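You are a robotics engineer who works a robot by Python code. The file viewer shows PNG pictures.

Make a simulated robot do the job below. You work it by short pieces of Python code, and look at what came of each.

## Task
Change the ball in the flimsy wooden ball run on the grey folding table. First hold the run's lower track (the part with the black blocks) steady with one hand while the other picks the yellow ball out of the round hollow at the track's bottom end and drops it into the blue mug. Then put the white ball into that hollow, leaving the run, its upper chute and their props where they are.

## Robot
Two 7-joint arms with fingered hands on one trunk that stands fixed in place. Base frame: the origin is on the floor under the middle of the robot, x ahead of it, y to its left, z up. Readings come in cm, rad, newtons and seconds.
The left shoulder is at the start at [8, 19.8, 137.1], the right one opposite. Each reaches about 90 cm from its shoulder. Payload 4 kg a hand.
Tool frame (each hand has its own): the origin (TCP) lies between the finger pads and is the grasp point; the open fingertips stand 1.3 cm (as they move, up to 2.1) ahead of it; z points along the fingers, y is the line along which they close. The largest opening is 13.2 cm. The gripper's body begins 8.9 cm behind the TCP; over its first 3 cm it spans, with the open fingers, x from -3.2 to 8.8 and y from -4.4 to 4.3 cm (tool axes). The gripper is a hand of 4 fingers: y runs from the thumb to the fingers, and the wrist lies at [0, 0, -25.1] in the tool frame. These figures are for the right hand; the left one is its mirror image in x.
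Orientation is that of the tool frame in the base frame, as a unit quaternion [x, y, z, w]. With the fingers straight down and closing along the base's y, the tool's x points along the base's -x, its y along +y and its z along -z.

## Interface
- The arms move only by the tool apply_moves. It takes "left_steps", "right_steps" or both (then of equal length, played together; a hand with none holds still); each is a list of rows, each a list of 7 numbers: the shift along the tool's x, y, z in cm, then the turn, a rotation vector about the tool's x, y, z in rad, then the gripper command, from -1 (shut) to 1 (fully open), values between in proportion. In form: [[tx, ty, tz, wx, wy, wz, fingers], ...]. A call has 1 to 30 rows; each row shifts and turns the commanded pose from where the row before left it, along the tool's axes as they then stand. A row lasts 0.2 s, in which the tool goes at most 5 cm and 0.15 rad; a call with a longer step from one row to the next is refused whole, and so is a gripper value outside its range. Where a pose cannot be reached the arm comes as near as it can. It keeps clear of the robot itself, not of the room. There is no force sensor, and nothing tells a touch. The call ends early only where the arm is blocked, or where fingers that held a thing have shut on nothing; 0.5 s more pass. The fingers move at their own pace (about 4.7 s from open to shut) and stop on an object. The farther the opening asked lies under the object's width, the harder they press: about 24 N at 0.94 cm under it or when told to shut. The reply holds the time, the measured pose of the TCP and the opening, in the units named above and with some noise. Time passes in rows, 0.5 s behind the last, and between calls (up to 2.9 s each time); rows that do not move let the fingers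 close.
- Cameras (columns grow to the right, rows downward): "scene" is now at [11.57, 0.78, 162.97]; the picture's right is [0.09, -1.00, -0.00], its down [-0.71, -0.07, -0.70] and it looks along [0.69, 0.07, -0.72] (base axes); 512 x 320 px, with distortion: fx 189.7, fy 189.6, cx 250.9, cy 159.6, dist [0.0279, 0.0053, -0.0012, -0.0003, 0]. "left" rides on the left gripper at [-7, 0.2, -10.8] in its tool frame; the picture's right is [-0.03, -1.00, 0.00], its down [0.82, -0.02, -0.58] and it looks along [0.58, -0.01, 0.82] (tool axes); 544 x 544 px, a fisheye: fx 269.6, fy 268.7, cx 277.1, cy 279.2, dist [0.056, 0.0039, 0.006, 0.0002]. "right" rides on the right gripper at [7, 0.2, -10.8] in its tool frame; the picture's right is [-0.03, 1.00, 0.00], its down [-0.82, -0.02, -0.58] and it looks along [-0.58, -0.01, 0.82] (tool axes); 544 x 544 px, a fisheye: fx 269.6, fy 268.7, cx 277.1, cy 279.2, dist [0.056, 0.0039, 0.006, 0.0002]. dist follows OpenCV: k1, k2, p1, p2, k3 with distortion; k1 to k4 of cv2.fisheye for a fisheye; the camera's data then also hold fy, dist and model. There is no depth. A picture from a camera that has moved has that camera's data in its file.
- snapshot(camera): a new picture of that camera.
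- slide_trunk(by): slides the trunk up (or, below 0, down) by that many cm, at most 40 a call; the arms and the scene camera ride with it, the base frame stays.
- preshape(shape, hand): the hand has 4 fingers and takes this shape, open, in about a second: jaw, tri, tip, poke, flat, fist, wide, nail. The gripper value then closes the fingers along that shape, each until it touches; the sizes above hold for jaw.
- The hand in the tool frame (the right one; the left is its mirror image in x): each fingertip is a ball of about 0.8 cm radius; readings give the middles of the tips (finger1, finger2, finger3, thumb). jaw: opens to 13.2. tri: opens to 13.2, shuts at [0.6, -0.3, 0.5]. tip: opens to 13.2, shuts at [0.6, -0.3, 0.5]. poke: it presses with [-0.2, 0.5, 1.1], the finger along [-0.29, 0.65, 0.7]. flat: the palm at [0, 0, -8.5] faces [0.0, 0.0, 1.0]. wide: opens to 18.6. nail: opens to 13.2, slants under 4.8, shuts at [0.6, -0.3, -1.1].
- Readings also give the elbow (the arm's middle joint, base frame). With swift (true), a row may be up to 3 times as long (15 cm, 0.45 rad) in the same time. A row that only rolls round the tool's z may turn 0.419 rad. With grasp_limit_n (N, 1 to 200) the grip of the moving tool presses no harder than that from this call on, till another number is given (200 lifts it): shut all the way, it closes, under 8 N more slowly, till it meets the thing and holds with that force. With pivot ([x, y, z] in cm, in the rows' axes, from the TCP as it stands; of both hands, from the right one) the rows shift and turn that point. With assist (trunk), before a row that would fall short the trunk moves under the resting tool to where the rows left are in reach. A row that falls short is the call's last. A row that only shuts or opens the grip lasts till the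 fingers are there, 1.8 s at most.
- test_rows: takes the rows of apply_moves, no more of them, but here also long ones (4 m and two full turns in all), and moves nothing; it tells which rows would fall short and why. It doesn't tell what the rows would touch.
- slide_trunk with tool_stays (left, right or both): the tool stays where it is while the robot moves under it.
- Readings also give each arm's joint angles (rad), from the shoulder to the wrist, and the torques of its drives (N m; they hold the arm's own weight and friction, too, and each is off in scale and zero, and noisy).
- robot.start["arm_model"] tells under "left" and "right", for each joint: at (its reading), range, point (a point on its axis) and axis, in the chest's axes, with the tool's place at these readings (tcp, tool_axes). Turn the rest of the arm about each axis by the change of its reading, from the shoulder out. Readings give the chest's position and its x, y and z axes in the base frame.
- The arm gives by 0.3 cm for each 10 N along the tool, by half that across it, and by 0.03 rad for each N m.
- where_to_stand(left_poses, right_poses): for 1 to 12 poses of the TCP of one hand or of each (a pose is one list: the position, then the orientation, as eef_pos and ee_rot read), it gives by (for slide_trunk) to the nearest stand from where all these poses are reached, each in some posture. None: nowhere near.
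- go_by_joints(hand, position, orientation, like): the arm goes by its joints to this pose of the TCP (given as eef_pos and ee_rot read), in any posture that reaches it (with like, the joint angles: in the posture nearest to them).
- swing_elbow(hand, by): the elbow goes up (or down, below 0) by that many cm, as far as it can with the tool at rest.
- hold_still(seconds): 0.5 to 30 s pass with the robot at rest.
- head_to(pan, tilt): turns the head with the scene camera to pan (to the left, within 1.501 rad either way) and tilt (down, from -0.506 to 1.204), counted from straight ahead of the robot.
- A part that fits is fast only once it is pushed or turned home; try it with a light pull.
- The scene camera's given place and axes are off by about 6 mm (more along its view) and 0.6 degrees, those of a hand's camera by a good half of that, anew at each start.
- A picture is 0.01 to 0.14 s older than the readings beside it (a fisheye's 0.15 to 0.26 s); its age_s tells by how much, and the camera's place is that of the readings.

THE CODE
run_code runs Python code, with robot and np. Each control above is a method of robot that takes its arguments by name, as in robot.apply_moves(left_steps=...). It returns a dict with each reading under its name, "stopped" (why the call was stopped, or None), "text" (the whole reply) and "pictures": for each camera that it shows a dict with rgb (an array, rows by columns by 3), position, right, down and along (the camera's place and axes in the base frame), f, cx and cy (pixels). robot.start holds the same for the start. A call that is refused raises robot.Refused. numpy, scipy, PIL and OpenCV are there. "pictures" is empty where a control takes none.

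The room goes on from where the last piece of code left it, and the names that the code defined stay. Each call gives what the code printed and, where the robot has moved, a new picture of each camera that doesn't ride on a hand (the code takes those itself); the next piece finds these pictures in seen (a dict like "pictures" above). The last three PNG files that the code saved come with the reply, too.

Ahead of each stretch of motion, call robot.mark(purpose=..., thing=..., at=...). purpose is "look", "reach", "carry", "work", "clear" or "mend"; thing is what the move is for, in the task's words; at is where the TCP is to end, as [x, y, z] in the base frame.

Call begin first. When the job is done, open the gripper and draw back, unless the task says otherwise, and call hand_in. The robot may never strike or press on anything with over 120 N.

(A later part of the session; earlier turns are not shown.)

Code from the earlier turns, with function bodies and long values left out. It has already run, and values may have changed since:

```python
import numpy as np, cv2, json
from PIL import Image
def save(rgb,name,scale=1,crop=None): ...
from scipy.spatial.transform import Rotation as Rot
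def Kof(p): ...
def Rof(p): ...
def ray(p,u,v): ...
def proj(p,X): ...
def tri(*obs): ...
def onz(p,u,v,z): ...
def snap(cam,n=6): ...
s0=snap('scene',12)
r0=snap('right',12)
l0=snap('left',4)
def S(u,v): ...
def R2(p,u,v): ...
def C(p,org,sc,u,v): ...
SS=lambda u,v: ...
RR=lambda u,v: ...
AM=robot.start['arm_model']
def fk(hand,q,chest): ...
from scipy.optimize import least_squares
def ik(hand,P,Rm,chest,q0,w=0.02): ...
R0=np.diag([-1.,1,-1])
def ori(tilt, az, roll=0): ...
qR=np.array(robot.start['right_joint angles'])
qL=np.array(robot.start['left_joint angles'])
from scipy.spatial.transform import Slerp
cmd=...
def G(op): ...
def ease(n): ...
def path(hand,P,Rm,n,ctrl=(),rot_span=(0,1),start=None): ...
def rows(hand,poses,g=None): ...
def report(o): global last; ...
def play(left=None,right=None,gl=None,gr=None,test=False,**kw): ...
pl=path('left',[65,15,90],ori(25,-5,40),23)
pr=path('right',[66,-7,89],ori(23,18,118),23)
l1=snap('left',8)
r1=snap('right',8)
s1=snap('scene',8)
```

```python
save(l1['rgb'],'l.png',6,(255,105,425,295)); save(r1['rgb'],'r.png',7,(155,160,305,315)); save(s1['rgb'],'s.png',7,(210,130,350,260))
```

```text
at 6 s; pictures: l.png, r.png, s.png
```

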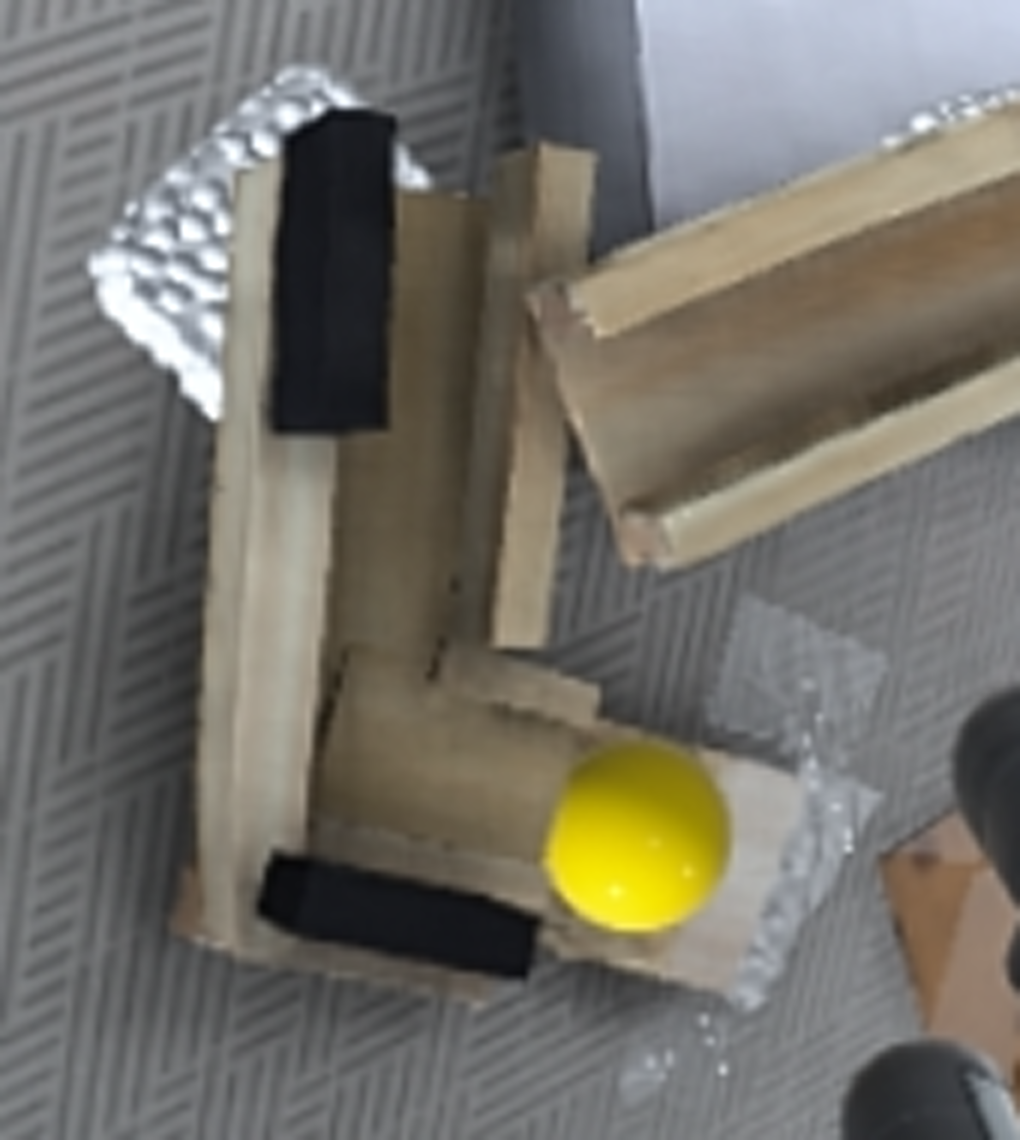

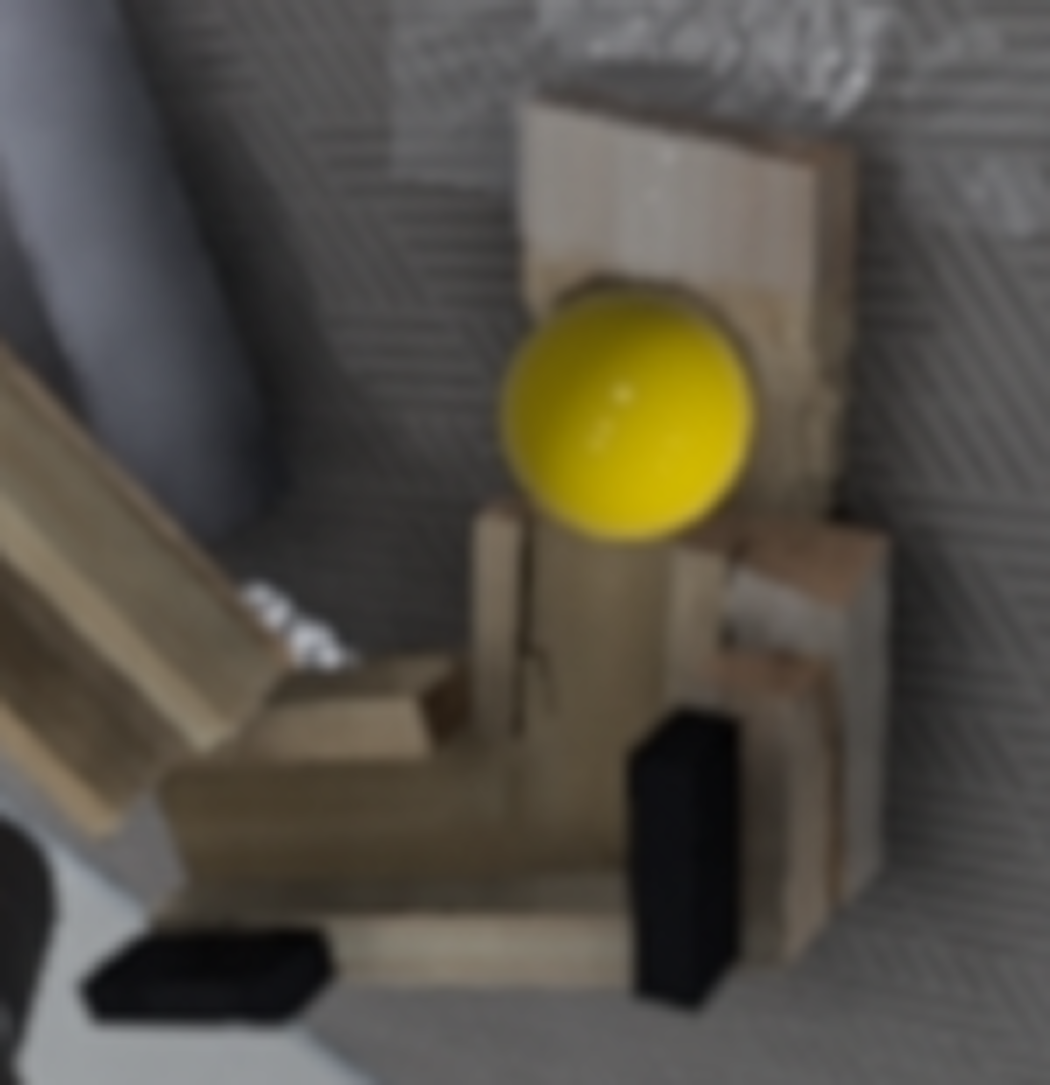

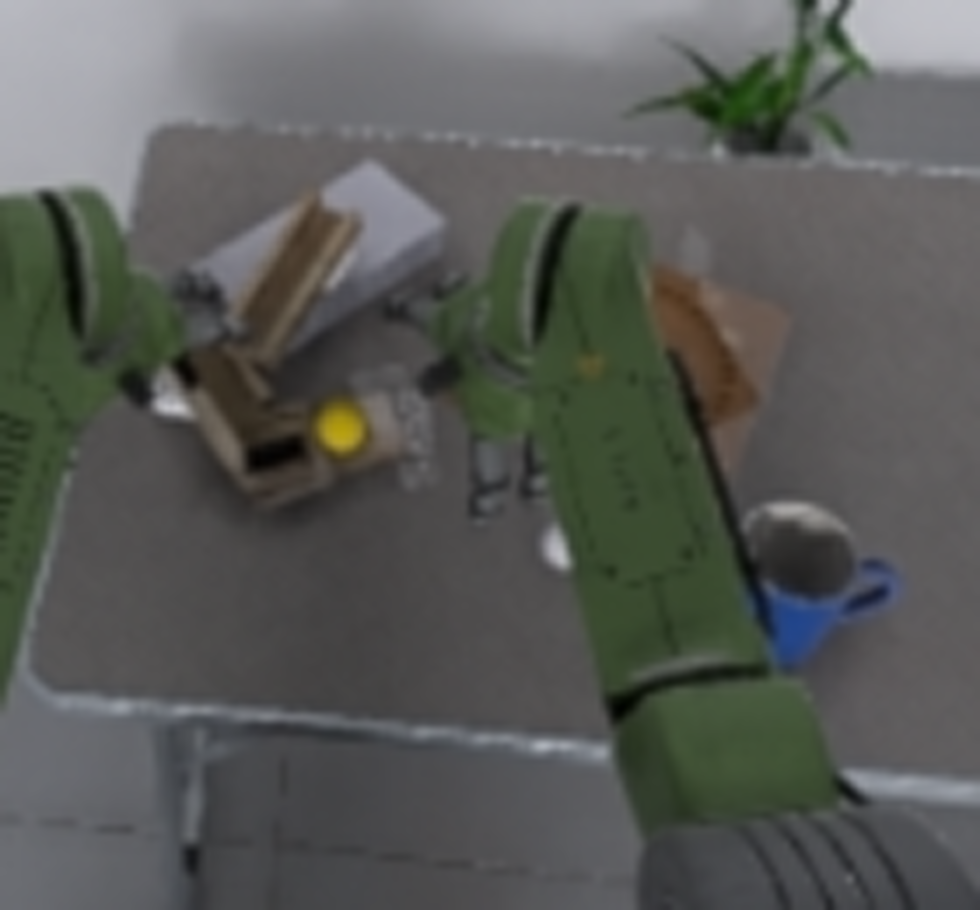

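```python
L1=lambda u,v:C(l1,(255,105),6,u,v); R1=lambda u,v:C(r1,(155,160),7,u,v); S1=lambda u,v:C(s1,(210,130),7,u,v)
F={}
def T(n,*o):
    X,e=tri(*o); F[n]=X; print(n,X,e)
T('yellow',L1(638,836),R1(628,415))
T('yellow4',L1(638,836),R1(628,415),S(341,430),R2(r0,726,678))
T('white',R2(l1,779,702),R2(r1,811,236))
T('white4',R2(l1,779,702),R2(r1,811,236),S(567,547),R2(r0,571,624))
T('mat corner',L1(880,858),R2(r1,492,268))
T('inner wall top near-in',L1(494,644),R1(428,755))
T('inner wall top near-out',L1(546,645),R1(418,698))
T('b1 top near-in',L1(388,428),R1(275,985))
T('b1 top near-out',L1(325,432),R1(285,1022))
T('b1 top far-in',L1(396,116),R1(80,988))
T('b1 top far-out',L1(335,108),R1(95,1020))
T('b1 bot near-out',L1(272,432),R1(335,970))
T('b2 top ball-in',L1(540,918),R1(630,762))
T('b2 top ball-out',L1(528,978),R1(690,770))
T('b2 top corner-in',L1(315,860),R1(637,997))
T('b2 top corner-out',L1(298,935),R1(697,1007))
T('b2 bot corner-out',L1(258,908),R1(738,950))
T('small rail end out',L1(600,688),R1(477,515))
T('end far',L1(805,778),R1(523,103))
T('end near',L1(728,992),R1(815,165))
T('chute near wall top end',L1(665,540),R1(208,745))
T('chute far wall top end',L1(590,310),R1(105,830))
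T('chute low near corner',L1(628,565),R1(292,660))
T('base block ball end',L1(485,1003),R1(845,605))
T('floor inner corner',L1(432,680),R1(520,735))
T('mug rim',S1(800,551),R2(r0,412,655))
for n,p,c,e in(('yellow',l1,L1(638,836),L1(731,836)),('yellow',r1,R1(628,415),R1(753,415)),('white',r1,R2(r1,811,236),R2(r1,859,236))):
    d1=ray(*c)[1]; d2=ray(*e)[1]; print(n,np.linalg.norm(np.cross(d1,d2))*np.linalg.norm(F[n]-p['position'])*2)
print(l1['position'],r1['position'])
```

```text
yellow [73.25  0.79 73.96] [0.05, 0.05]
yellow4 [73.34  1.33 73.76] [0.58, 0.36, 1.11, 0.42]
white [ 64.51 -16.51  73.9 ] [0.09, 0.09]
white4 [ 64.49 -16.16  73.72] [0.36, 0.38, 1.03, 0.59]
mat corner [78.02 -7.2  71.77] [0.07, 0.07]
inner wall top near-in [73.35  7.33 76.24] [0.02, 0.02]
inner wall top near-out [73.99  6.45 76.18] [0.08, 0.08]
b1 top near-in [73.86 12.22 78.51] [0.19, 0.19]
b1 top near-out [73.29 12.95 78.45] [0.03, 0.03]
b1 top far-in [77.56 15.38 79.07] [0.17, 0.17]
b1 top far-out [77.09 16.14 78.91] [0.1, 0.1]
b1 bot near-out [73.36 13.1  76.59] [0.02, 0.02]
b2 top ball-in [69.84  3.87 77.41] [0.05, 0.05]
b2 top ball-out [68.91  3.3  77.42] [0.01, 0.01]
b2 top corner-in [68.01  8.16 77.28] [0.09, 0.09]
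b2 top corner-out [66.94  7.55 77.25] [0.02, 0.02]
b2 bot corner-out [67.01  7.63 75.47] [0.03, 0.03]
small rail end out [74.86  3.88 74.33] [0.02, 0.02]
end far [77.31 -2.61 73.22] [0.05, 0.05]
end near [72.39 -4.31 73.29] [0.0, 0.0]
chute near wall top end [75.94  7.31 79.1 ] [0.02, 0.02]
chute far wall top end [77.71 10.9  79.04] [0.11, 0.11]
chute low near corner [75.95  6.53 77.12] [0.02, 0.02]
base block ball end [68.51  1.47 74.01] [0.07, 0.07]
floor inner corner [72.47  7.15 74.65] [0.04, 0.04]
mug rim [ 62.9  -30.93  78.85] [0.57, 0.57]
yellow 3.9289059932032515
yellow 4.0299657300039
white 3.998506386072566
[ 65.14  20.12 101.97] [ 64.84 -14.68  99.27]
at 6 s; pictures: none, as the robot has not moved
```

```python
def ortho(p,z,xr=(62,88),yr=(-8,20),sc=30):
    xs=np.linspace(xr[1],xr[0],int((xr[1]-xr[0])*sc)+1); ys=np.linspace(yr[1],yr[0],int((yr[1]-yr[0])*sc)+1)
    X,Y=np.meshgrid(xs,ys,indexing='ij')
    uv=proj(p,np.stack([X.ravel(),Y.ravel(),np.full(X.size,z)],1)).reshape(*X.shape,2).astype(np.float32)
    im=cv2.remap(p['rgb'],uv[...,0],uv[...,1],cv2.INTER_CUBIC)
    im=np.clip(255*(im/255.)**0.75,0,255).astype(np.uint8)
    for x in range(int(np.ceil(xr[0])),int(xr[1])+1,2):
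        cv2.putText(im,str(x),(2,int((xr[1]-x)*sc)+4),0,.4,(255,0,0))
        for y in range(int(np.ceil(yr[0])),int(yr[1])+1,2):
            cv2.circle(im,(int((yr[1]-y)*sc),int((xr[1]-x)*sc)),1,(255,0,0),-1)
    for y in range(int(np.ceil(yr[0])),int(yr[1])+1,2): cv2.putText(im,str(y),(int((yr[1]-y)*sc)-6,12),0,.4,(255,0,0))
    return im
save(np.hstack([ortho(l1,73.3,(64,82),(-6,12),40),ortho(r1,73.3,(64,82),(-6,12),40)]),'a.png')
save(np.hstack([ortho(l1,71.8,(56,72),(-14,4),40),ortho(r1,71.8,(56,72),(-14,4),40)]),'b.png')
def totool(p,o,h):
    P=np.array(o[h+'_eef_pos']); Rm=Rot.from_quat(o[h+'_ee_rot']).as_matrix(); q=dict(p)
    q['position']=Rm.T@(p['position']-P)
    for k in('right','down','along'): q[k]=Rm.T@p[k]
    return q
o1=last
lt=totool(l1,o1,'left'); rt=totool(r1,o1,'right')
print(lt['position'],rt['position'])
def onx(p,u,v,x):
    o,d=ray(p,u,v); return o+d*(x-o[0])/d[0]
for x in(-2.6,-2.9):
    print(x,onx(*R2(lt,220,461),x),onx(*R2(lt,180,547),x),onx(*R2(lt,901,477),x))
print('L tips px',proj(lt,o1['left_fingertips'])*2+.5); print('R tips px',proj(rt,o1['right_fingertips'])*2+.5)
def overlay(p,pts,crop,sc,name=None,gam=0.7,col=(255,0,0),lines=()):
    a=cv2.resize(p['rgb'][crop[1]:crop[3],crop[0]:crop[2]],None,fx=sc,fy=sc,interpolation=cv2.INTER_CUBIC)
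    a=np.clip(255*(a/255.)**gam,0,255).astype(np.uint8)
    f=lambda X:((proj(p,X)-np.array(crop[:2])+.5)*sc-.5)
    if len(pts):
        for u,v in f(pts): cv2.circle(a,(int(round(u)),int(round(v))),1,col,-1)
    for A,B in lines:
        cv2.polylines(a,[f(np.linspace(A,B,12)).round().astype(np.int32)],False,(0,255,255),1,cv2.LINE_AA)
    if name: Image.fromarray(a).save(name)
    return a
def sil(p,c,r,n=36):
    c=np.array(c,float); d=c-p['position']; D=np.linalg.norm(d); d/=D
    u=np.cross(d,[0.3,0.5,0.1]); u/=np.linalg.norm(u); v=np.cross(d,u); t=np.linspace(0,2*np.pi,n,endpoint=False)[:,None]
    return c-d*r*r/D+r*np.sqrt(1-r*r/D/D)*(u*np.cos(t)+v*np.sin(t))
ims=[]
for p,h in((lt,'left'),(rt,'right')):
    pts=np.vstack([sil(p,c,.8) for c in o1[h+'_fingertips']])
    ims.append(np.hstack([overlay(p,pts,(60,200,180,320),5),overlay(p,pts,(380,200,500,320),5)]))
save(np.vstack(ims),'c.png')
```

```text
[ -7.07   0.13 -10.86] [  7.05   0.2  -10.81]
-2.6 [-2.6   7.33 -1.11] [-2.6   6.21 -4.44] [-2.6  -7.8  -1.09]
-2.9 [-2.9   6.85 -1.77] [-2.9   5.81 -4.88] [-2.9  -7.27 -1.75]
L tips px [[258.01 460.21]
 [290.46 576.63]
 [807.   584.84]
 [843.54 473.05]]
R tips px [[848.83 459.68]
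 [817.81 577.34]
 [296.35 589.39]
 [257.01 477.3 ]]
at 6 s; pictures: a.png, b.png, c.png
```

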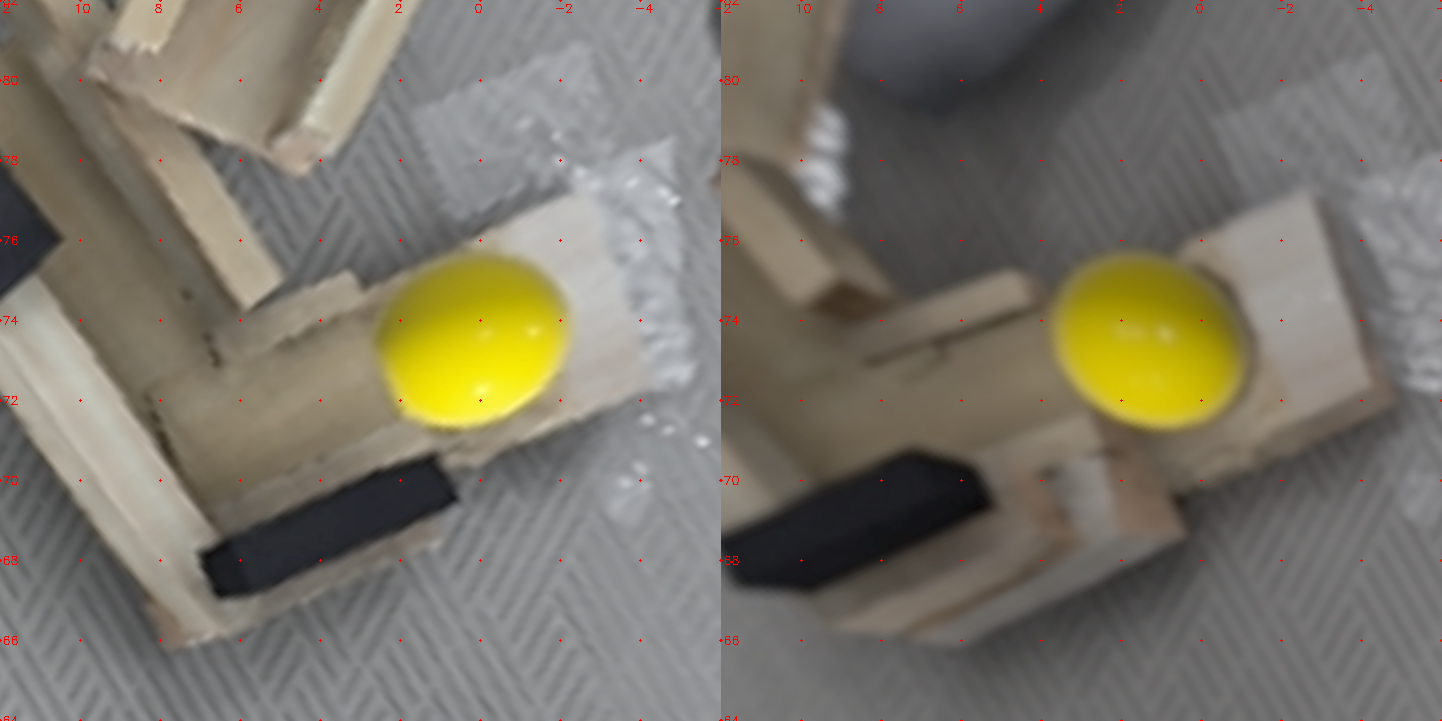

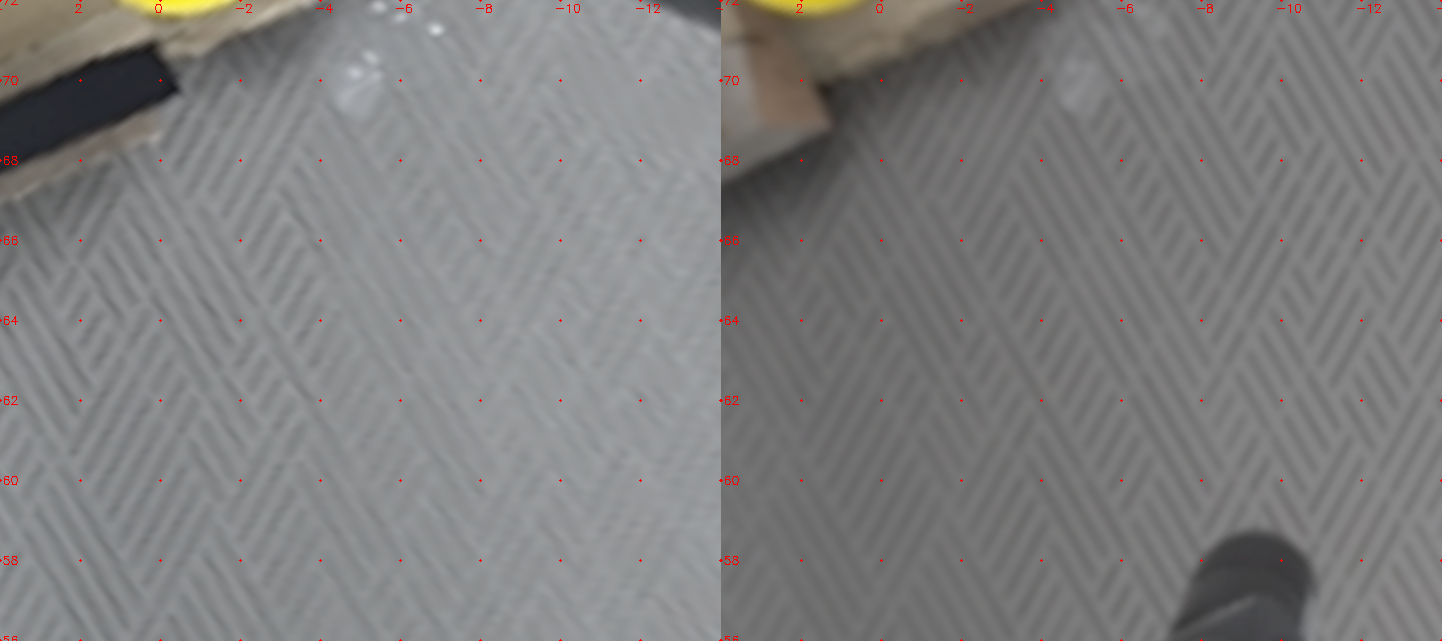

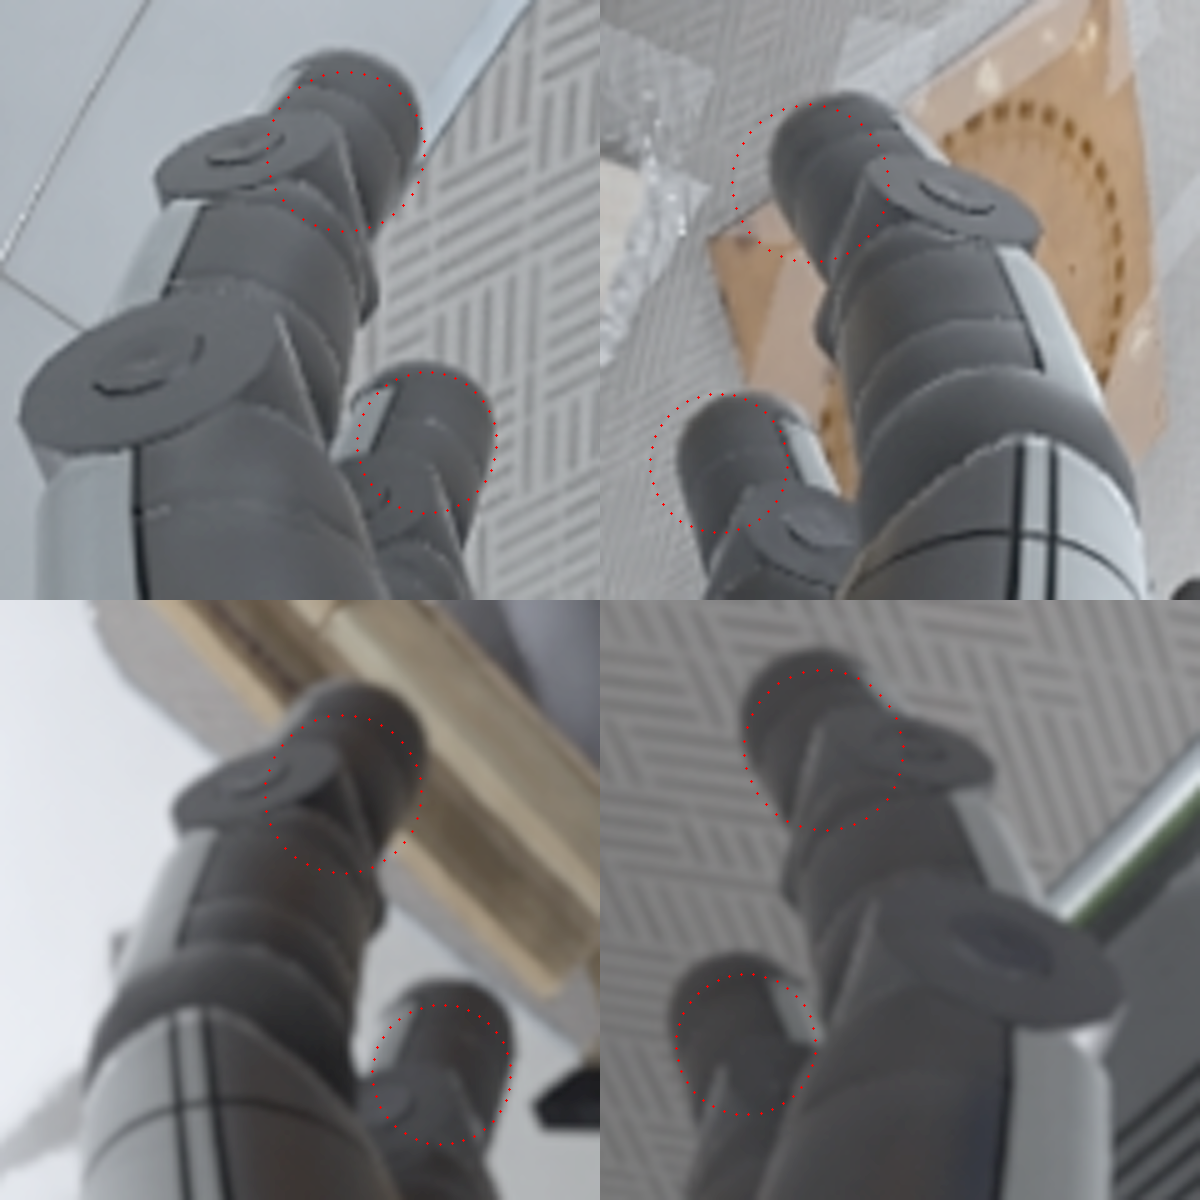

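```python
qR=np.array(last['right_joint angles']); qL=np.array(last['left_joint angles'])
for cz in (112,107,103,100):
  for tilt in (10,12,15,18):
    q,e=ik('right',np.array([73.25,.8,74.9]),ori(tilt,18,110),np.array([.3,0,cz]),qR)
    q2,e2=ik('left',np.array([75.45,14.2,78.2]),ori(tilt,30,40),np.array([.3,0,cz]),qL)
    print(cz,tilt,q,round(e,2),q2,round(e2,2))
def pose(P,Rm): return [float(x) for x in (*P,*Rot.from_matrix(Rm).as_quat())]
for tilt in(10,12,15,18):
    print(tilt,robot.where_to_stand(right_poses=[pose([73.25,.8,74.9],ori(tilt,18,110))])['text'])
    print(tilt,robot.where_to_stand(left_poses=[pose([75.45,14.2,78.2],ori(tilt,30,40))])['text'])
```

```text
112 10 [-0.31  1.38 -0.21  0.33  2.68  1.57 -0.51] 0.28 [-0.12  1.33 -0.09  0.34  2.5   1.74 -1.28] 0.0
112 12 [-0.31  1.17  0.07  0.32  2.66  1.61 -0.52] 0.0 [-0.13  1.17  0.1   0.39  2.45  1.8  -1.3 ] 0.0
112 15 [-0.31  0.98  0.29  0.36  2.66  1.63 -0.53] 0.0 [-0.14  1.03  0.23  0.44  2.41  1.82 -1.31] 0.0
112 18 [-0.3   0.85  0.41  0.41  2.66  1.62 -0.53] 0.0 [-0.15  0.93  0.32  0.5   2.38  1.82 -1.3 ] 0.0
107 10 [-0.31  1.27  0.06  0.31  2.6   1.75 -0.59] 0.0 [-0.12  1.27  0.08  0.36  2.42  1.92 -1.38] 0.0
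107 12 [-0.31  1.12  0.24  0.32  2.59  1.77 -0.59] 0.0 [-0.13  1.17  0.2   0.39  2.38  1.94 -1.39] 0.0
107 15 [-0.31  0.97  0.4   0.36  2.59  1.77 -0.59] 0.0 [-0.14  1.05  0.32  0.44  2.34  1.95 -1.39] 0.0
107 18 [-0.3   0.85  0.51  0.41  2.6   1.76 -0.59] 0.0 [-0.15  0.96  0.4   0.48  2.31  1.95 -1.38] 0.0
103 10 [-0.31  1.26  0.16  0.29  2.55  1.86 -0.64] 0.0 [-0.12  1.31  0.13  0.35  2.37  2.01 -1.44] 0.0
103 12 [-0.31  1.14  0.31  0.31  2.55  1.87 -0.64] 0.0 [-0.13  1.21  0.24  0.37  2.34  2.03 -1.44] 0.0
103 15 [-0.31  1.    0.46  0.34  2.55  1.87 -0.64] 0.0 [-0.14  1.09  0.36  0.41  2.3   2.04 -1.44] 0.0
103 18 [-0.3   0.89  0.57  0.39  2.56  1.86 -0.63] 0.0 [-0.15  1.    0.45  0.45  2.27  2.03 -1.44] 0.0
100 10 [-0.31  1.29  0.18  0.28  2.52  1.93 -0.67] 0.0 [-0.12  1.37  0.12  0.33  2.34  2.07 -1.47] 0.0
100 12 [-0.31  1.17  0.34  0.29  2.51  1.94 -0.67] 0.0 [-0.13  1.26  0.25  0.35  2.3   2.09 -1.48] 0.0
100 15 [-0.31  1.04  0.49  0.33  2.52  1.93 -0.67] 0.0 [-0.14  1.14  0.38  0.38  2.27  2.09 -1.48] 0.0
100 18 [-0.3   0.92  0.59  0.37  2.52  1.92 -0.66] 0.0 [-0.15  1.05  0.47  0.42  2.23  2.09 -1.48] 0.0
10 by: None
10 by: None
12 by: None
12 by: None
15 by: None
15 by: None
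18 by: -30.0
18 by: None
at 6 s; pictures: scene
```

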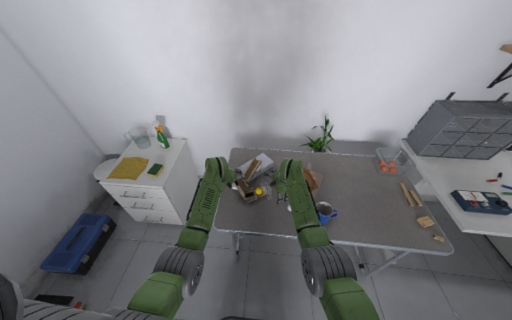

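```python
robot.mark(purpose='reach',thing="the run's lower track and the yellow ball (trunk down for reach)",at=[65,15,90])
o=robot.slide_trunk(by=-32,tool_stays='both'); report(o); print(o['text'])
s2=snap('scene',8); l2=snap('left',8); r2=snap('right',8); o2=o
save(s2['rgb'],'s.png',5,(180,70,380,220))
```

```text
t 10.7 stopped None chest [0.44, 0.06, 124.39]
left [64.83, 14.87, 90.31] err [-0.17 -0.13  0.31] rot err deg [-0.01 -0.13 -0.08] open 13.16 q [-0.084, 0.185, 0.696, 1.253, 2.431, 2.091, -1.501]
   tips [[-1.83, 7.4, 0.53], [1.78, 7.38, 0.47], [1.78, -7.37, 0.57], [-1.83, -7.32, 0.54]] tau [0.69, 15.15, 13.12, 6.69, 0.04, -0.56, -0.05]
right [65.78, -6.96, 89.23] err [-0.22  0.04  0.23] rot err deg [ 0.19  0.15 -0.14] open 13.21 q [-0.197, 0.187, 0.925, 0.873, 2.562, 1.929, -0.902]
   tips [[1.87, 7.41, 0.51], [-1.81, 7.48, 0.52], [-1.8, -7.38, 0.49], [1.8, -7.4, 0.49]] tau [0.89, 16.75, 14.39, 7.46, 0.18, -0.38, 0.04]
t: 10.7
left_eef_pos: [64.83, 14.87, 90.31]
left_ee_rot: [-0.333, 0.917, -0.092, 0.197]
left_opening: 13.16
left_shape: jaw
left_fingertips: [[-1.83, 7.4, 0.53], [1.78, 7.38, 0.47], [1.78, -7.37, 0.57], [-1.83, -7.32, 0.54]]
left_joint angles: [-0.084, 0.185, 0.696, 1.253, 2.431, 2.091, -1.501]
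left_joint torques: [0.69, 15.15, 13.12, 6.69, 0.04, -0.56, -0.05]
left_elbow: [26.29, 18.18, 100.0]
right_eef_pos: [65.78, -6.96, 89.23]
right_ee_rot: [0.839, -0.506, 0.129, -0.151]
right_opening: 13.21
right_shape: jaw
right_fingertips: [[1.87, 7.41, 0.51], [-1.81, 7.48, 0.52], [-1.8, -7.38, 0.49], [1.8, -7.4, 0.49]]
right_joint angles: [-0.197, 0.187, 0.925, 0.873, 2.562, 1.929, -0.902]
right_joint torques: [0.89, 16.75, 14.39, 7.46, 0.18, -0.38, 0.04]
right_elbow: [27.44, -15.98, 103.4]
right hand out of reach, approached as far as the arm can: row 1
trunk travel left (down, up): [-65.2, 18.8]
chest position: [0.44, 0.06, 124.39]
chest axes: [[1.0, 0.0, -0.0029], [0.0, 1.0, -0.0002], [0.0029, 0.0002, 1.0]]
head pan, tilt: [0.093, 0.799]
at 11 s; pictures: scene, s.png
```

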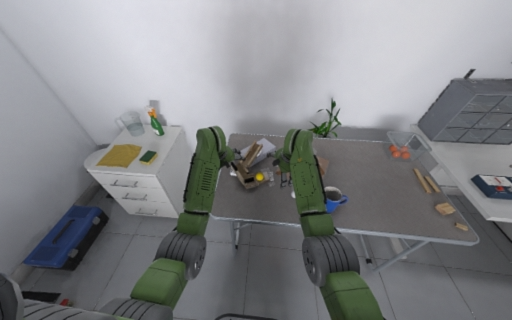

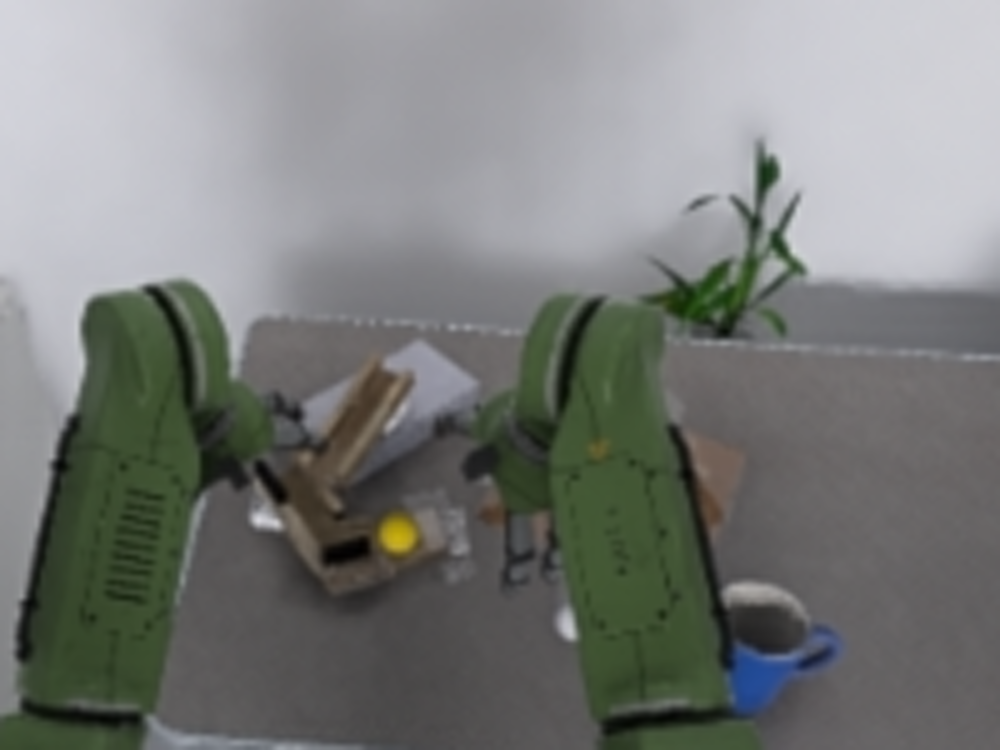

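```python
def sync(o):
    for h in('left','right'):
        cmd[h][0]=np.array(o[h+'_eef_pos'],float); cmd[h][1]=Rot.from_quat(o[h+'_ee_rot']).as_matrix()
print(robot.test_rows(left_steps=[[0,0,0,0,0,0,1]],right_steps=[[0,0,0,0,0,0,1]])['text'])
for h in('left','right'):
    print('cmd',(np.array(last[h+'_fingertips'])@cmd[h][1].T+cmd[h][0]).round(2).tolist())
sync(last)
for h in('left','right'):
    print('meas',(np.array(last[h+'_fingertips'])@cmd[h][1].T+cmd[h][0]).round(2).tolist())
for tilt in(12,18,25):
    play(right=path('right',[73.25,.8,74.9],ori(tilt,18,110),12),test=True)
play(left=path('left',[75.45,14.2,78.2],ori(15,30,40),12),test=True)
play(left=path('left',[71,10.7,76],ori(0,30,40),12),test=True)
for tilt in(0,4,8,12): print(tilt,robot.where_to_stand(left_poses=[pose([71,10.7,76],ori(tilt,20,40))])['text'])
for tilt in(20,25,30): print(tilt,robot.where_to_stand(left_poses=[pose([75.45,14.2,78.2],ori(tilt,25,40))])['text'])
```

```text
every row is in reach
left fingertips at the last pose, as now bent (base frame): [[62.1, 21.8, 88.1], [59.5, 19.4, 87.0], [68.1, 8.2, 91.5], [70.6, 10.5, 92.5]]
right fingertips at the last pose, as now bent (base frame): [[60.8, -11.8, 86.0], [59.2, -8.6, 85.8], [71.2, -2.1, 91.5], [72.8, -5.3, 91.7]]
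cmd [[62.24, 21.79, 87.86], [59.7, 19.44, 86.84], [68.24, 8.22, 91.15], [70.73, 10.6, 92.24]]
cmd [[61.05, -11.9, 85.81], [59.32, -8.66, 85.52], [71.33, -2.06, 91.27], [72.99, -5.24, 91.52]]
meas [[62.08, 21.67, 88.16], [59.54, 19.32, 87.13], [68.06, 8.09, 91.47], [70.55, 10.46, 92.57]]
meas [[60.81, -11.83, 86.03], [59.09, -8.59, 85.76], [71.13, -2.04, 91.5], [72.78, -5.23, 91.74]]
right_steps 12 2.3198886732946034 0.030283892800224088
right hand would fall short: row 9, 10, 11 (row 9: the arm is stretched; short by 0.4 cm and 0.0 rad; the last pose is in reach with the trunk moved by -10.0 cm; with assist the robot looks for a place from which the rows are in reach)
right fingertips at the last pose, as now bent (base frame): [[67.2, -3.4, 72.8], [66.0, 0.0, 72.8], [79.6, 4.9, 75.9], [80.8, 1.6, 75.9]]
right_steps 12 2.319888673294603 0.020798614113456817
right hand would fall short: row 11 (row 11: joint 5 at its end (1 is at the shoulder); short by 0.8 cm and 0.0 rad; the last pose is in reach with the trunk moved by -5.0 cm; with assist the robot looks for a place from which the rows are in reach)
right fingertips at the last pose, as now bent (base frame): [[67.5, -3.3, 72.1], [66.2, 0.1, 72.1], [79.5, 4.9, 76.7], [80.7, 1.5, 76.7]]
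right_steps 12 2.3198886732946025 0.018188069231231018
every row is in reach
right fingertips at the last pose, as now bent (base frame): [[67.8, -3.2, 71.3], [66.6, 0.2, 71.3], [79.2, 4.8, 77.5], [80.4, 1.4, 77.6]]
left_steps 12 2.0862059320486503 0.0348418073881945
left hand would fall short: row 11 (row 11: the arm is stretched; short by 0.8 cm and 0.017 rad; the last pose is in reach with the trunk moved by -5.0 cm; with assist the robot looks for a place from which the rows are in reach)
left fingertips at the last pose, as now bent (base frame): [[72.2, 21.2, 77.8], [69.5, 18.9, 76.9], [79.0, 7.6, 77.5], [81.6, 9.8, 78.4]]
left_steps 12 2.087604239136954 0.056754117567581086
left hand would fall short: row 10, 11 (row 10: the arm is stretched; short by 1.1 cm and 0.035 rad; the last pose is in reach with the trunk moved by -10.0 cm; with assist the robot looks for a place from which the rows are in reach)
left fingertips at the last pose, as now bent (base frame): [[67.7, 17.6, 75.4], [64.9, 15.3, 75.4], [74.4, 4.0, 75.4], [77.2, 6.3, 75.4]]
0 by: None
4 by: None
8 by: -20.0
12 by: -20.0
20 by: -20.0
25 by: -20.0
30 by: -20.0
at 11 s; pictures: scene
```

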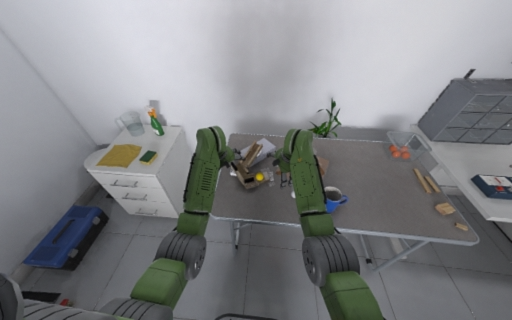

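```python
o=robot.slide_trunk(by=-16,tool_stays='both'); report(o); print([x for x in o['text'].split('\n') if 'reach' in x or 'trunk' in x])
s3=snap('scene',8); l3=snap('left',8); r3=snap('right',8); o3=o
```

```text
t 14.3 stopped None chest [0.47, 0.05, 119.58]
left [64.8, 14.99, 90.38] err [-0.03  0.12  0.07] rot err deg [ 0.02 -0.09  0.12] open 13.16 q [-0.084, 0.251, 0.726, 1.276, 2.314, 2.281, -1.618]
   tips [[-1.83, 7.4, 0.53], [1.78, 7.38, 0.47], [1.78, -7.37, 0.57], [-1.83, -7.32, 0.54]] tau [0.66, 15.8, 13.09, 6.24, 0.07, -0.51, -0.06]
right [65.8, -6.92, 89.21] err [ 0.02  0.04 -0.02] rot err deg [0. 0. 0.] open 13.21 q [-0.199, 0.241, 0.958, 0.895, 2.475, 2.094, -0.986]
   tips [[1.87, 7.41, 0.51], [-1.81, 7.48, 0.52], [-1.8, -7.38, 0.49], [1.8, -7.4, 0.49]] tau [0.5, 17.19, 14.08, 7.3, 0.17, -0.34, 0.02]
['right hand out of reach, approached as far as the arm can: row 1', 'trunk travel left (down, up): [-60.5, 23.5]']
at 14 s; pictures: scene
```

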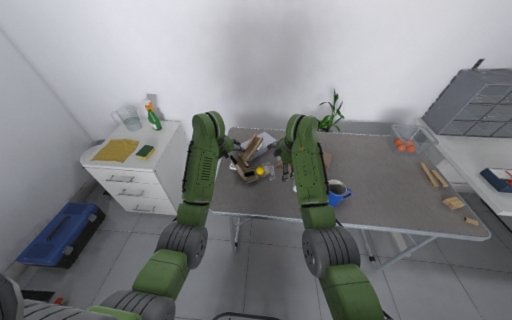

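```python
sync(last)
def patch(p,c,z,half,sc=12):
    g=np.arange(-half*sc,half*sc+1)/sc
    X,Y=np.meshgrid(c[0]+g,c[1]+g,indexing='ij')
    uv=proj(p,np.stack([X.ravel(),Y.ravel(),np.full(X.size,z)],1)).reshape(*X.shape,2).astype(np.float32)
    if uv.min()<3 or uv.max()>540: return None
    im=cv2.remap(cv2.cvtColor(p['rgb'],cv2.COLOR_RGB2GRAY).astype(np.float32),uv[...,0],uv[...,1],cv2.INTER_CUBIC)
    if im.min()<60: return None
    return cv2.GaussianBlur(im,(0,0),1)-cv2.GaussianBlur(im,(0,0),6)
def matches(pa,pb,z=71.8,thr=.72,xr=(52,92),yr=(-26,22),step=2.5):
    out=[]
    for x in np.arange(*xr,step):
        for y in np.arange(*yr,step):
            a=patch(pa,(x,y),z,2); b=patch(pb,(x,y),z,3)
            if a is None or b is None: continue
            m=cv2.matchTemplate(b,a,cv2.TM_CCOEFF_NORMED); i,j=np.unravel_index(m.argmax(),m.shape)
            if m.max()<thr or min(i,j)<1 or max(i,j)>m.shape[0]-2: continue
            gr=np.array([m[i+1,j]-m[i-1,j],m[i,j+1]-m[i,j-1]])/2; hxy=(m[i+1,j+1]+m[i-1,j-1]-m[i+1,j-1]-m[i-1,j+1])/4
            H=np.array([[m[i+1,j]+m[i-1,j]-2*m[i,j],hxy],[hxy,m[i,j+1]+m[i,j-1]-2*m[i,j]]]); dd=np.clip(-np.linalg.solve(H,gr),-1,1)
            d=(np.array([i,j])+dd-12)/12
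            out.append((x,y,d,m.max(),(pa,*proj(pa,[x,y,z])[0]),(pb,*proj(pb,[x+d[0],y+d[1],z])[0])))
    return out
for p,c in((l0,'left'),(l1,'left'),(l2,'left'),(l3,'left'),(lt,'left'),(r0,'right'),(r1,'right'),(r2,'right'),(r3,'right'),(rt,'right'),(s0,'scene'),(s1,'scene'),(s2,'scene'),(s3,'scene')): p['cam']=c
MM=[]
for n,a,b in(('l1r1',l1,r1),('l0l1',l0,l1),('l0r1',l0,r1),('l3r3',l3,r3),('l1l3',l1,l3),('r1r3',r1,r3)):
    m=matches(a,b,thr=.6 if n[0]!=n[2] or n=='l0l1' else .9)
    print(n,len(m),np.median([k[2] for k in m],0) if m else None, np.std([k[2] for k in m],0) if m else None)
    if n[0]!=n[2] or n=='l0l1':
        MM+=m
        for k in m[:40:2]: print('   ',k[0],k[1],k[2],round(float(k[3]),2))
```

```text
l1r1 35 [ 0.19 -0.17] [0.11 0.14]
    52.0 9.0 [ 0.38 -0.41] 0.9
    54.5 -16.0 [ 0.26 -0.02] 0.67
    54.5 9.0 [ 0.32 -0.38] 0.6
    57.0 -16.0 [ 0.23 -0.02] 0.7
    57.0 6.5 [ 0.27 -0.36] 0.8
    59.5 -18.5 [0.19 0.  ] 0.66
    59.5 -3.5 [ 0.21 -0.19] 0.82
    59.5 1.5 [ 0.23 -0.28] 0.86
    59.5 6.5 [ 0.22 -0.36] 0.8
    62.0 -11.0 [ 0.16 -0.08] 0.8
    62.0 -6.0 [ 0.16 -0.16] 0.86
    62.0 -1.0 [ 0.16 -0.23] 0.9
    64.5 -11.0 [ 0.12 -0.09] 0.8
    64.5 -6.0 [ 0.13 -0.15] 0.85
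    67.0 -13.5 [ 0.09 -0.05] 0.67
    67.0 -8.5 [ 0.09 -0.11] 0.82
    69.5 -11.0 [ 0.04 -0.08] 0.78
    82.0 -3.5 [-0.17 -0.17] 0.88
l0l1 33 [-0.49  0.15] [0.05 0.2 ]
    52.0 -23.5 [-0.49  0.01] 0.78
    52.0 -18.5 [-0.54  0.08] 0.83
    52.0 -13.5 [-0.57  0.13] 0.89
    52.0 -8.5 [-0.61  0.14] 0.85
    52.0 4.0 [-0.61  0.22] 0.65
    52.0 9.0 [-0.57  0.26] 0.93
    54.5 -21.0 [-0.47  0.08] 0.73
    54.5 -16.0 [-0.49  0.1 ] 0.74
    54.5 -11.0 [-0.49  0.13] 0.83
    54.5 -6.0 [-0.5   0.16] 0.91
    54.5 -1.0 [-0.49  0.19] 0.87
    54.5 4.0 [-0.5   0.22] 0.93
    54.5 9.0 [-0.51  0.26] 0.97
    57.0 -16.0 [-0.46  0.11] 0.76
    57.0 -11.0 [-0.47  0.14] 0.83
    57.0 -6.0 [-0.47  0.17] 0.89
    57.0 -1.0 [-0.47  0.2 ] 0.88
l0r1 6 [-0.2  -0.11] [0.02 0.12]
    52.0 9.0 [-0.24 -0.11] 0.78
    52.0 14.0 [-0.18 -0.23] 0.84
    54.5 6.5 [-0.18 -0.12] 0.76
l3r3 40 [0.2  0.12] [0.09 0.05]
    52.0 9.0 [0.41 0.02] 0.92
    54.5 -16.0 [0.21 0.21] 0.63
    54.5 9.0 [0.34 0.05] 0.63
    57.0 -16.0 [0.2 0.2] 0.69
    57.0 6.5 [0.3  0.05] 0.81
    59.5 -16.0 [0.17 0.19] 0.7
    59.5 -1.0 [0.24 0.11] 0.9
    59.5 4.0 [0.25 0.07] 0.88
    59.5 9.0 [0.28 0.04] 0.64
    62.0 -8.5 [0.19 0.15] 0.86
    62.0 -3.5 [0.21 0.13] 0.81
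    62.0 1.5 [0.23 0.09] 0.91
    62.0 6.5 [0.24 0.05] 0.78
    64.5 -11.0 [0.15 0.16] 0.83
    64.5 -6.0 [0.18 0.14] 0.84
    67.0 -13.5 [0.13 0.16] 0.69
    67.0 -8.5 [0.14 0.14] 0.83
    67.0 -3.5 [0.15 0.11] 0.79
    69.5 -8.5 [0.12 0.14] 0.81
    82.0 -3.5 [0.05 0.1 ] 0.88
l1l3 75 [ 0.12 -0.13] [0.06 0.05]
r1r3 53 [0.2  0.19] [0.05 0.05]
at 14 s; pictures: none, as the robot has not moved
```

```python
cal={c:np.zeros(6) for c in('left','right','scene')}
def adj(p,d):
    q=dict(p); Rm=Rof(p); q['position']=p['position']+Rm@d[:3]; Rm=Rm@Rot.from_rotvec(d[3:]).as_matrix()
    q['right'],q['down'],q['along']=Rm.T; return q
views=[l0,l1,l3,r0,r1,r3,s0]
vid={id(p):i for i,p in enumerate(views)}
def camdir(p,u,v): return Rof(p).T@ray(p,u,v)[1]
tipobs=[(C(lt,(60,200),5,350,122),[-1.8,7.4,.5]),(C(lt,(60,200),5,427,427),[1.8,7.4,.5]),(C(lt,(380,200),5,243,165),[-1.8,-7.4,.5]),(C(lt,(380,200),5,142,457),[1.8,-7.4,.5]),
        (C(rt,(60,200),5,353,157),[1.8,-7.4,.5]),(C(rt,(60,200),5,447,445),[-1.8,-7.4,.5]),(C(rt,(380,200),5,215,122),[1.8,7.4,.5]),(C(rt,(380,200),5,137,420),[-1.8,7.4,.5])]
feat={'yellow':[L1(638,836),R1(628,415),S(341,430),R2(r0,726,678)],
'white':[R2(l1,779,702),R2(r1,811,236),S(567,547),R2(r0,571,624)],
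'mat':[L1(880,858),R2(r1,492,268),S(447,397),R2(r0,649,694)],
'iw_in':[L1(494,644),R1(428,755)],'iw_out':[L1(546,645),R1(418,698)],
'b1_ni':[L1(388,428),R1(275,985)],'b1_no':[L1(325,432),R1(285,1022)],'b1_fi':[L1(396,116),R1(80,988)],'b1_fo':[L1(335,108),R1(95,1020)],'b1_bno':[L1(272,432),R1(335,970)],
'b2_bi':[L1(540,918),R1(630,762)],'b2_bo':[L1(528,978),R1(690,770)],'b2_ci':[L1(315,860),R1(637,997)],'b2_co':[L1(298,935),R1(697,1007)],'b2_bco':[L1(258,908),R1(738,950)],
'rail':[L1(600,688),R1(477,515)],'end_f':[L1(805,778),R1(523,103)],'end_n':[L1(728,992),R1(815,165)],
'ch_nt':[L1(665,540),R1(208,745)],'ch_ft':[L1(590,310),R1(105,830)],'ch_nb':[L1(628,565),R1(292,660)],'base':[L1(485,1003),R1(845,605)],
'ch_top_n':[R2(l1,943,293),R2(r1,190,346)],'ch_top_f':[R2(l1,932,228),R2(r1,166,381)]}
def prep(ob): return (vid[id(ob[0])],camdir(*ob))
MMp=[(prep(m[4]),prep(m[5])) for m in MM]; featp={k:[prep(x) for x in v] for k,v in feat.items()}
tipp=[(ob[0],camdir(*ob),np.array(X)) for ob,X in tipobs]
def unpack(x):
    c={'left':x[:6],'right':x[6:12],'scene':x[12:18]}; V=[]
    for i,p in enumerate(views):
        q=adj(p,c[p['cam']]+x[19+6*i:25+6*i]); V.append((q['position'],Rof(q)))
    return c,V
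def tri2(V,obs):
    A=np.zeros((3,3)); b=np.zeros(3)
    for i,d in obs:
        d=V[i][1]@d; M=(np.eye(3)-np.outer(d,d))/np.sum((V[i][0]-[73,0,74])**2); A+=M; b+=M@V[i][0]
    return np.linalg.solve(A,b)
def res(x):
    c,V=unpack(x); r=[]
    r+=list(x[:3]/.3)+list(x[3:6]/.006)+list(x[6:9]/.3)+list(x[9:12]/.006)+list(x[12:15]/.6)+list(x[15:18]/.01)
    for i in range(len(views)): r+=list(x[19+6*i:22+6*i]/.04)+list(x[22+6*i:25+6*i]/.0015)
    for p,d,X in tipp:
        q=adj(p,c[p['cam']]); v=X-q['position']; r+=list(np.cross(v/np.linalg.norm(v),Rof(q)@d)/.003)
    for (i,d),(j,e) in MMp:
        d=V[i][1]@d; e=V[j][1]@e
        r+=list(((V[i][0]+d*(x[18]-V[i][0][2])/d[2])-(V[j][0]+e*(x[18]-V[j][0][2])/e[2]))[:2]/.05)
    for k,obs in featp.items():
        X=tri2(V,obs)
        for i,d in obs:
            v=X-V[i][0]; r+=list(np.cross(v/np.linalg.norm(v),V[i][1]@d)/(.002 if k in('yellow','white') else .005))
    return np.array(r)
x0=np.zeros(19+6*len(views)); x0[18]=71.8
sol=least_squares(res,x0,loss='soft_l1',x_scale='jac')
cal,V=unpack(sol.x); print('table',sol.x[18],'cost',sol.cost,len(sol.fun))
for k,v in cal.items(): print(k,v[:3],np.degrees(v[3:]))
for i in range(len(views)): print(i,sol.x[19+6*i:22+6*i],np.degrees(sol.x[22+6*i:25+6*i]))
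print('tip res',sol.fun[60:84])
F={k:tri2(V,o) for k,o in featp.items()}
for k,v in F.items(): print(k,v)
def fix(p): 
    d=cal[p['cam']].copy()
    if id(p) in vid: i=vid[id(p)]; d=d+sol.x[19+6*i:25+6*i]
    return adj(p,d)
L1c,R1c,L3c,R3c=fix(l1),fix(r1),fix(l3),fix(r3)
```

```text
table 72.08006361275743 cost 55.04574611292391 474
left [-0.23  0.2   0.27] [-0.03  0.31 -0.16]
right [-0.07  0.3  -0.1 ] [-0.22  0.2  -0.16]
scene [0.28 0.05 0.09] [-0.13  0.47 -0.14]
0 [-0.    0.04 -0.  ] [-0.04  0.01  0.08]
1 [0.06 0.   0.05] [ 0.07  0.04 -0.05]
2 [-0.01 -0.03 -0.02] [-0.04  0.   -0.01]
3 [ 0.01  0.01 -0.  ] [-0.03  0.05 -0.  ]
4 [-0.02  0.05 -0.  ] [-0.04 -0.14 -0.  ]
5 [ 0.07 -0.03  0.01] [ 0.04  0.2  -0.01]
6 [0. 0. 0.] [-0.    0.01 -0.  ]
tip res [ 1.24 -0.87 -0.   -0.02  0.88 -0.53 -0.06 -0.51 -0.32  0.08  0.94  0.59
 -0.53  0.27 -0.06 -0.29 -0.89 -0.79  0.51  0.97 -0.39 -0.4  -1.02  0.34]
yellow [72.97  1.04 74.41]
white [ 64.43 -16.28  74.09]
mat [77.76 -6.93 72.21]
iw_in [73.01  7.5  76.73]
iw_out [73.64  6.63 76.65]
b1_ni [73.44 12.3  79.02]
b1_no [72.89 13.01 78.98]
b1_fi [77.05 15.38 79.6 ]
b1_fo [76.58 16.12 79.46]
b1_bno [72.97 13.14 77.16]
b2_bi [69.58  4.09 77.82]
b2_bo [68.67  3.53 77.83]
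b2_ci [67.73  8.31 77.76]
b2_co [66.7   7.71 77.73]
b2_bco [66.77  7.76 75.98]
rail [74.53  4.09 74.81]
end_f [77.   -2.32 73.65]
end_n [72.16 -4.02 73.69]
ch_nt [75.57  7.5  79.54]
ch_ft [77.26 11.01 79.51]
ch_nb [75.59  6.72 77.57]
base [68.3   1.69 74.46]
ch_top_n [88.97  1.46 82.32]
ch_top_f [90.92  4.68 82.5 ]
at 14 s; pictures: none, as the robot has not moved
```

```python
L1=lambda u,v:C(L1c,(255,105),6,u,v); R1=lambda u,v:C(R1c,(155,160),7,u,v)
def line_tri(a1,a2,b1,b2):
    # points a1,a2 of one view on the plane through the line b1-b2 of the other
    ob,d1=ray(*b1); d2=ray(*b2)[1]; n=np.cross(d1,d2); out=[]
    for a in(a1,a2):
        o,d=ray(*a); out.append(o+d*((ob-o)@n)/(d@n))
    return np.array(out)
e1=np.array([np.cos(np.radians(40.3)),np.sin(np.radians(40.3)),0]); n1=np.array([-e1[1],e1[0],0]); O1=np.array([73.17,12.65,0])
e2=np.array([np.cos(np.radians(-66.5)),np.sin(np.radians(-66.5)),0]); n2=np.array([-e2[1],e2[0],0]); O2=F['yellow']*[1,1,0]
f1=lambda X:(np.array(X)-O1)@np.array([e1,n1,[0,0,1]]).T
f2=lambda X:(np.array(X)-O2)@np.array([e2,n2,[0,0,1]]).T
print('outer wall top inner edge',f1(line_tri(L1(335,440),L1(305,845),R1(335,917),R1(630,915))))
print('outer wall top outer edge',f1(line_tri(L1(265,440),L1(238,845),R1(335,980),R1(630,985))))
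print('outer wall floor line',f1(line_tri(L1(336,450),L1(325,640),R1(335,882),R1(520,872))))
print('inner wall top in',f1(line_tri(L1(540,145),L1(494,644),R1(230,762),R1(428,755))))
for k in('iw_in','iw_out','b1_ni','b1_no','b1_fi','b1_fo','b1_bno','b2_ci','b2_co','ch_nt','ch_ft','ch_nb','yellow'): print(k,f1(F[k]))
print('seg2')
for k in('rail','end_f','end_n','base','b2_bi','b2_bo','b2_ci','b2_co','iw_out','ch_nt','ch_nb','ch_top_n'): print(k,f2(F[k]))
print('near rail end',f2(onz(*R1(675,550),74.8)),f2(onz(*R1(725,552),74.8)),'far rail in',f2(onz(*R1(520,515),74.8)))
print('rim',[f2(onz(*R1(u,v),73.9)) for u,v in((548,308),(590,285),(640,280),(690,295),(728,325))])
save(np.hstack([overlay(l3,[],(275,115,365,280),7,gam=1),overlay(r3,[],(160,160,295,325),7,gam=.7)]),'a.png')
save(overlay(l3,[],(470,290,544,460),6,gam=.7),'b.png')
save(s3['rgb'],'s.png',8,(215,125,365,225))
```

```text
outer wall top inner edge [[ 0.   -0.62 77.  ]
 [-6.94 -0.4  76.18]]
outer wall top outer edge [[-0.02  0.69 77.17]
 [-6.8   0.94 76.38]]
outer wall floor line [[-0.12 -0.97 76.27]
 [-3.39 -0.95 75.82]]
inner wall top in [[ 5.14 -4.2  77.65]
 [-3.47 -3.82 76.7 ]]
iw_in [-3.45 -3.83 76.73]
iw_out [-3.54 -4.9  76.65]
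b1_ni [-0.02 -0.45 79.02]
b1_no [ 0.02  0.45 78.98]
b1_fi [ 4.72 -0.42 79.6 ]
b1_fo [ 4.84  0.44 79.46]
b1_bno [ 0.17  0.51 77.16]
b2_ci [-6.95  0.21 77.76]
b2_co [-8.13  0.42 77.73]
ch_nt [-1.5  -5.48 79.54]
ch_ft [ 2.06 -3.89 79.51]
ch_nb [-2.   -6.09 77.57]
yellow [-7.66 -8.72 74.41]
seg2
rail [-2.17  2.65 74.81]
end_f [ 4.7   2.36 73.65]
end_n [ 4.33 -2.76 73.69]
base [-2.46 -4.02 74.46]
b2_bi [-4.15 -1.89 77.82]
b2_bo [-4.   -2.95 77.83]
b2_ci [-8.75 -1.9  77.76]
b2_co [-8.61 -3.09 77.73]
iw_out [-4.85  2.84 76.65]
ch_nt [-4.88  4.96 79.54]
ch_nb [-4.16  4.66 77.57]
ch_top_n [ 6.   14.84 82.32]
near rail end [-1.99 -1.12 74.8 ] [-1.83 -2.01 74.8 ] far rail in [-1.99  1.81 74.8 ]
rim [array([ 1.39,  1.75, 73.9 ]), array([ 1.9 ,  0.96, 73.9 ]), array([ 2.12,  0.05, 73.9 ]), array([ 2.02, -0.84, 73.9 ]), array([ 1.63, -1.51, 73.9 ])]
at 14 s; pictures: a.png, b.png, s.png
```

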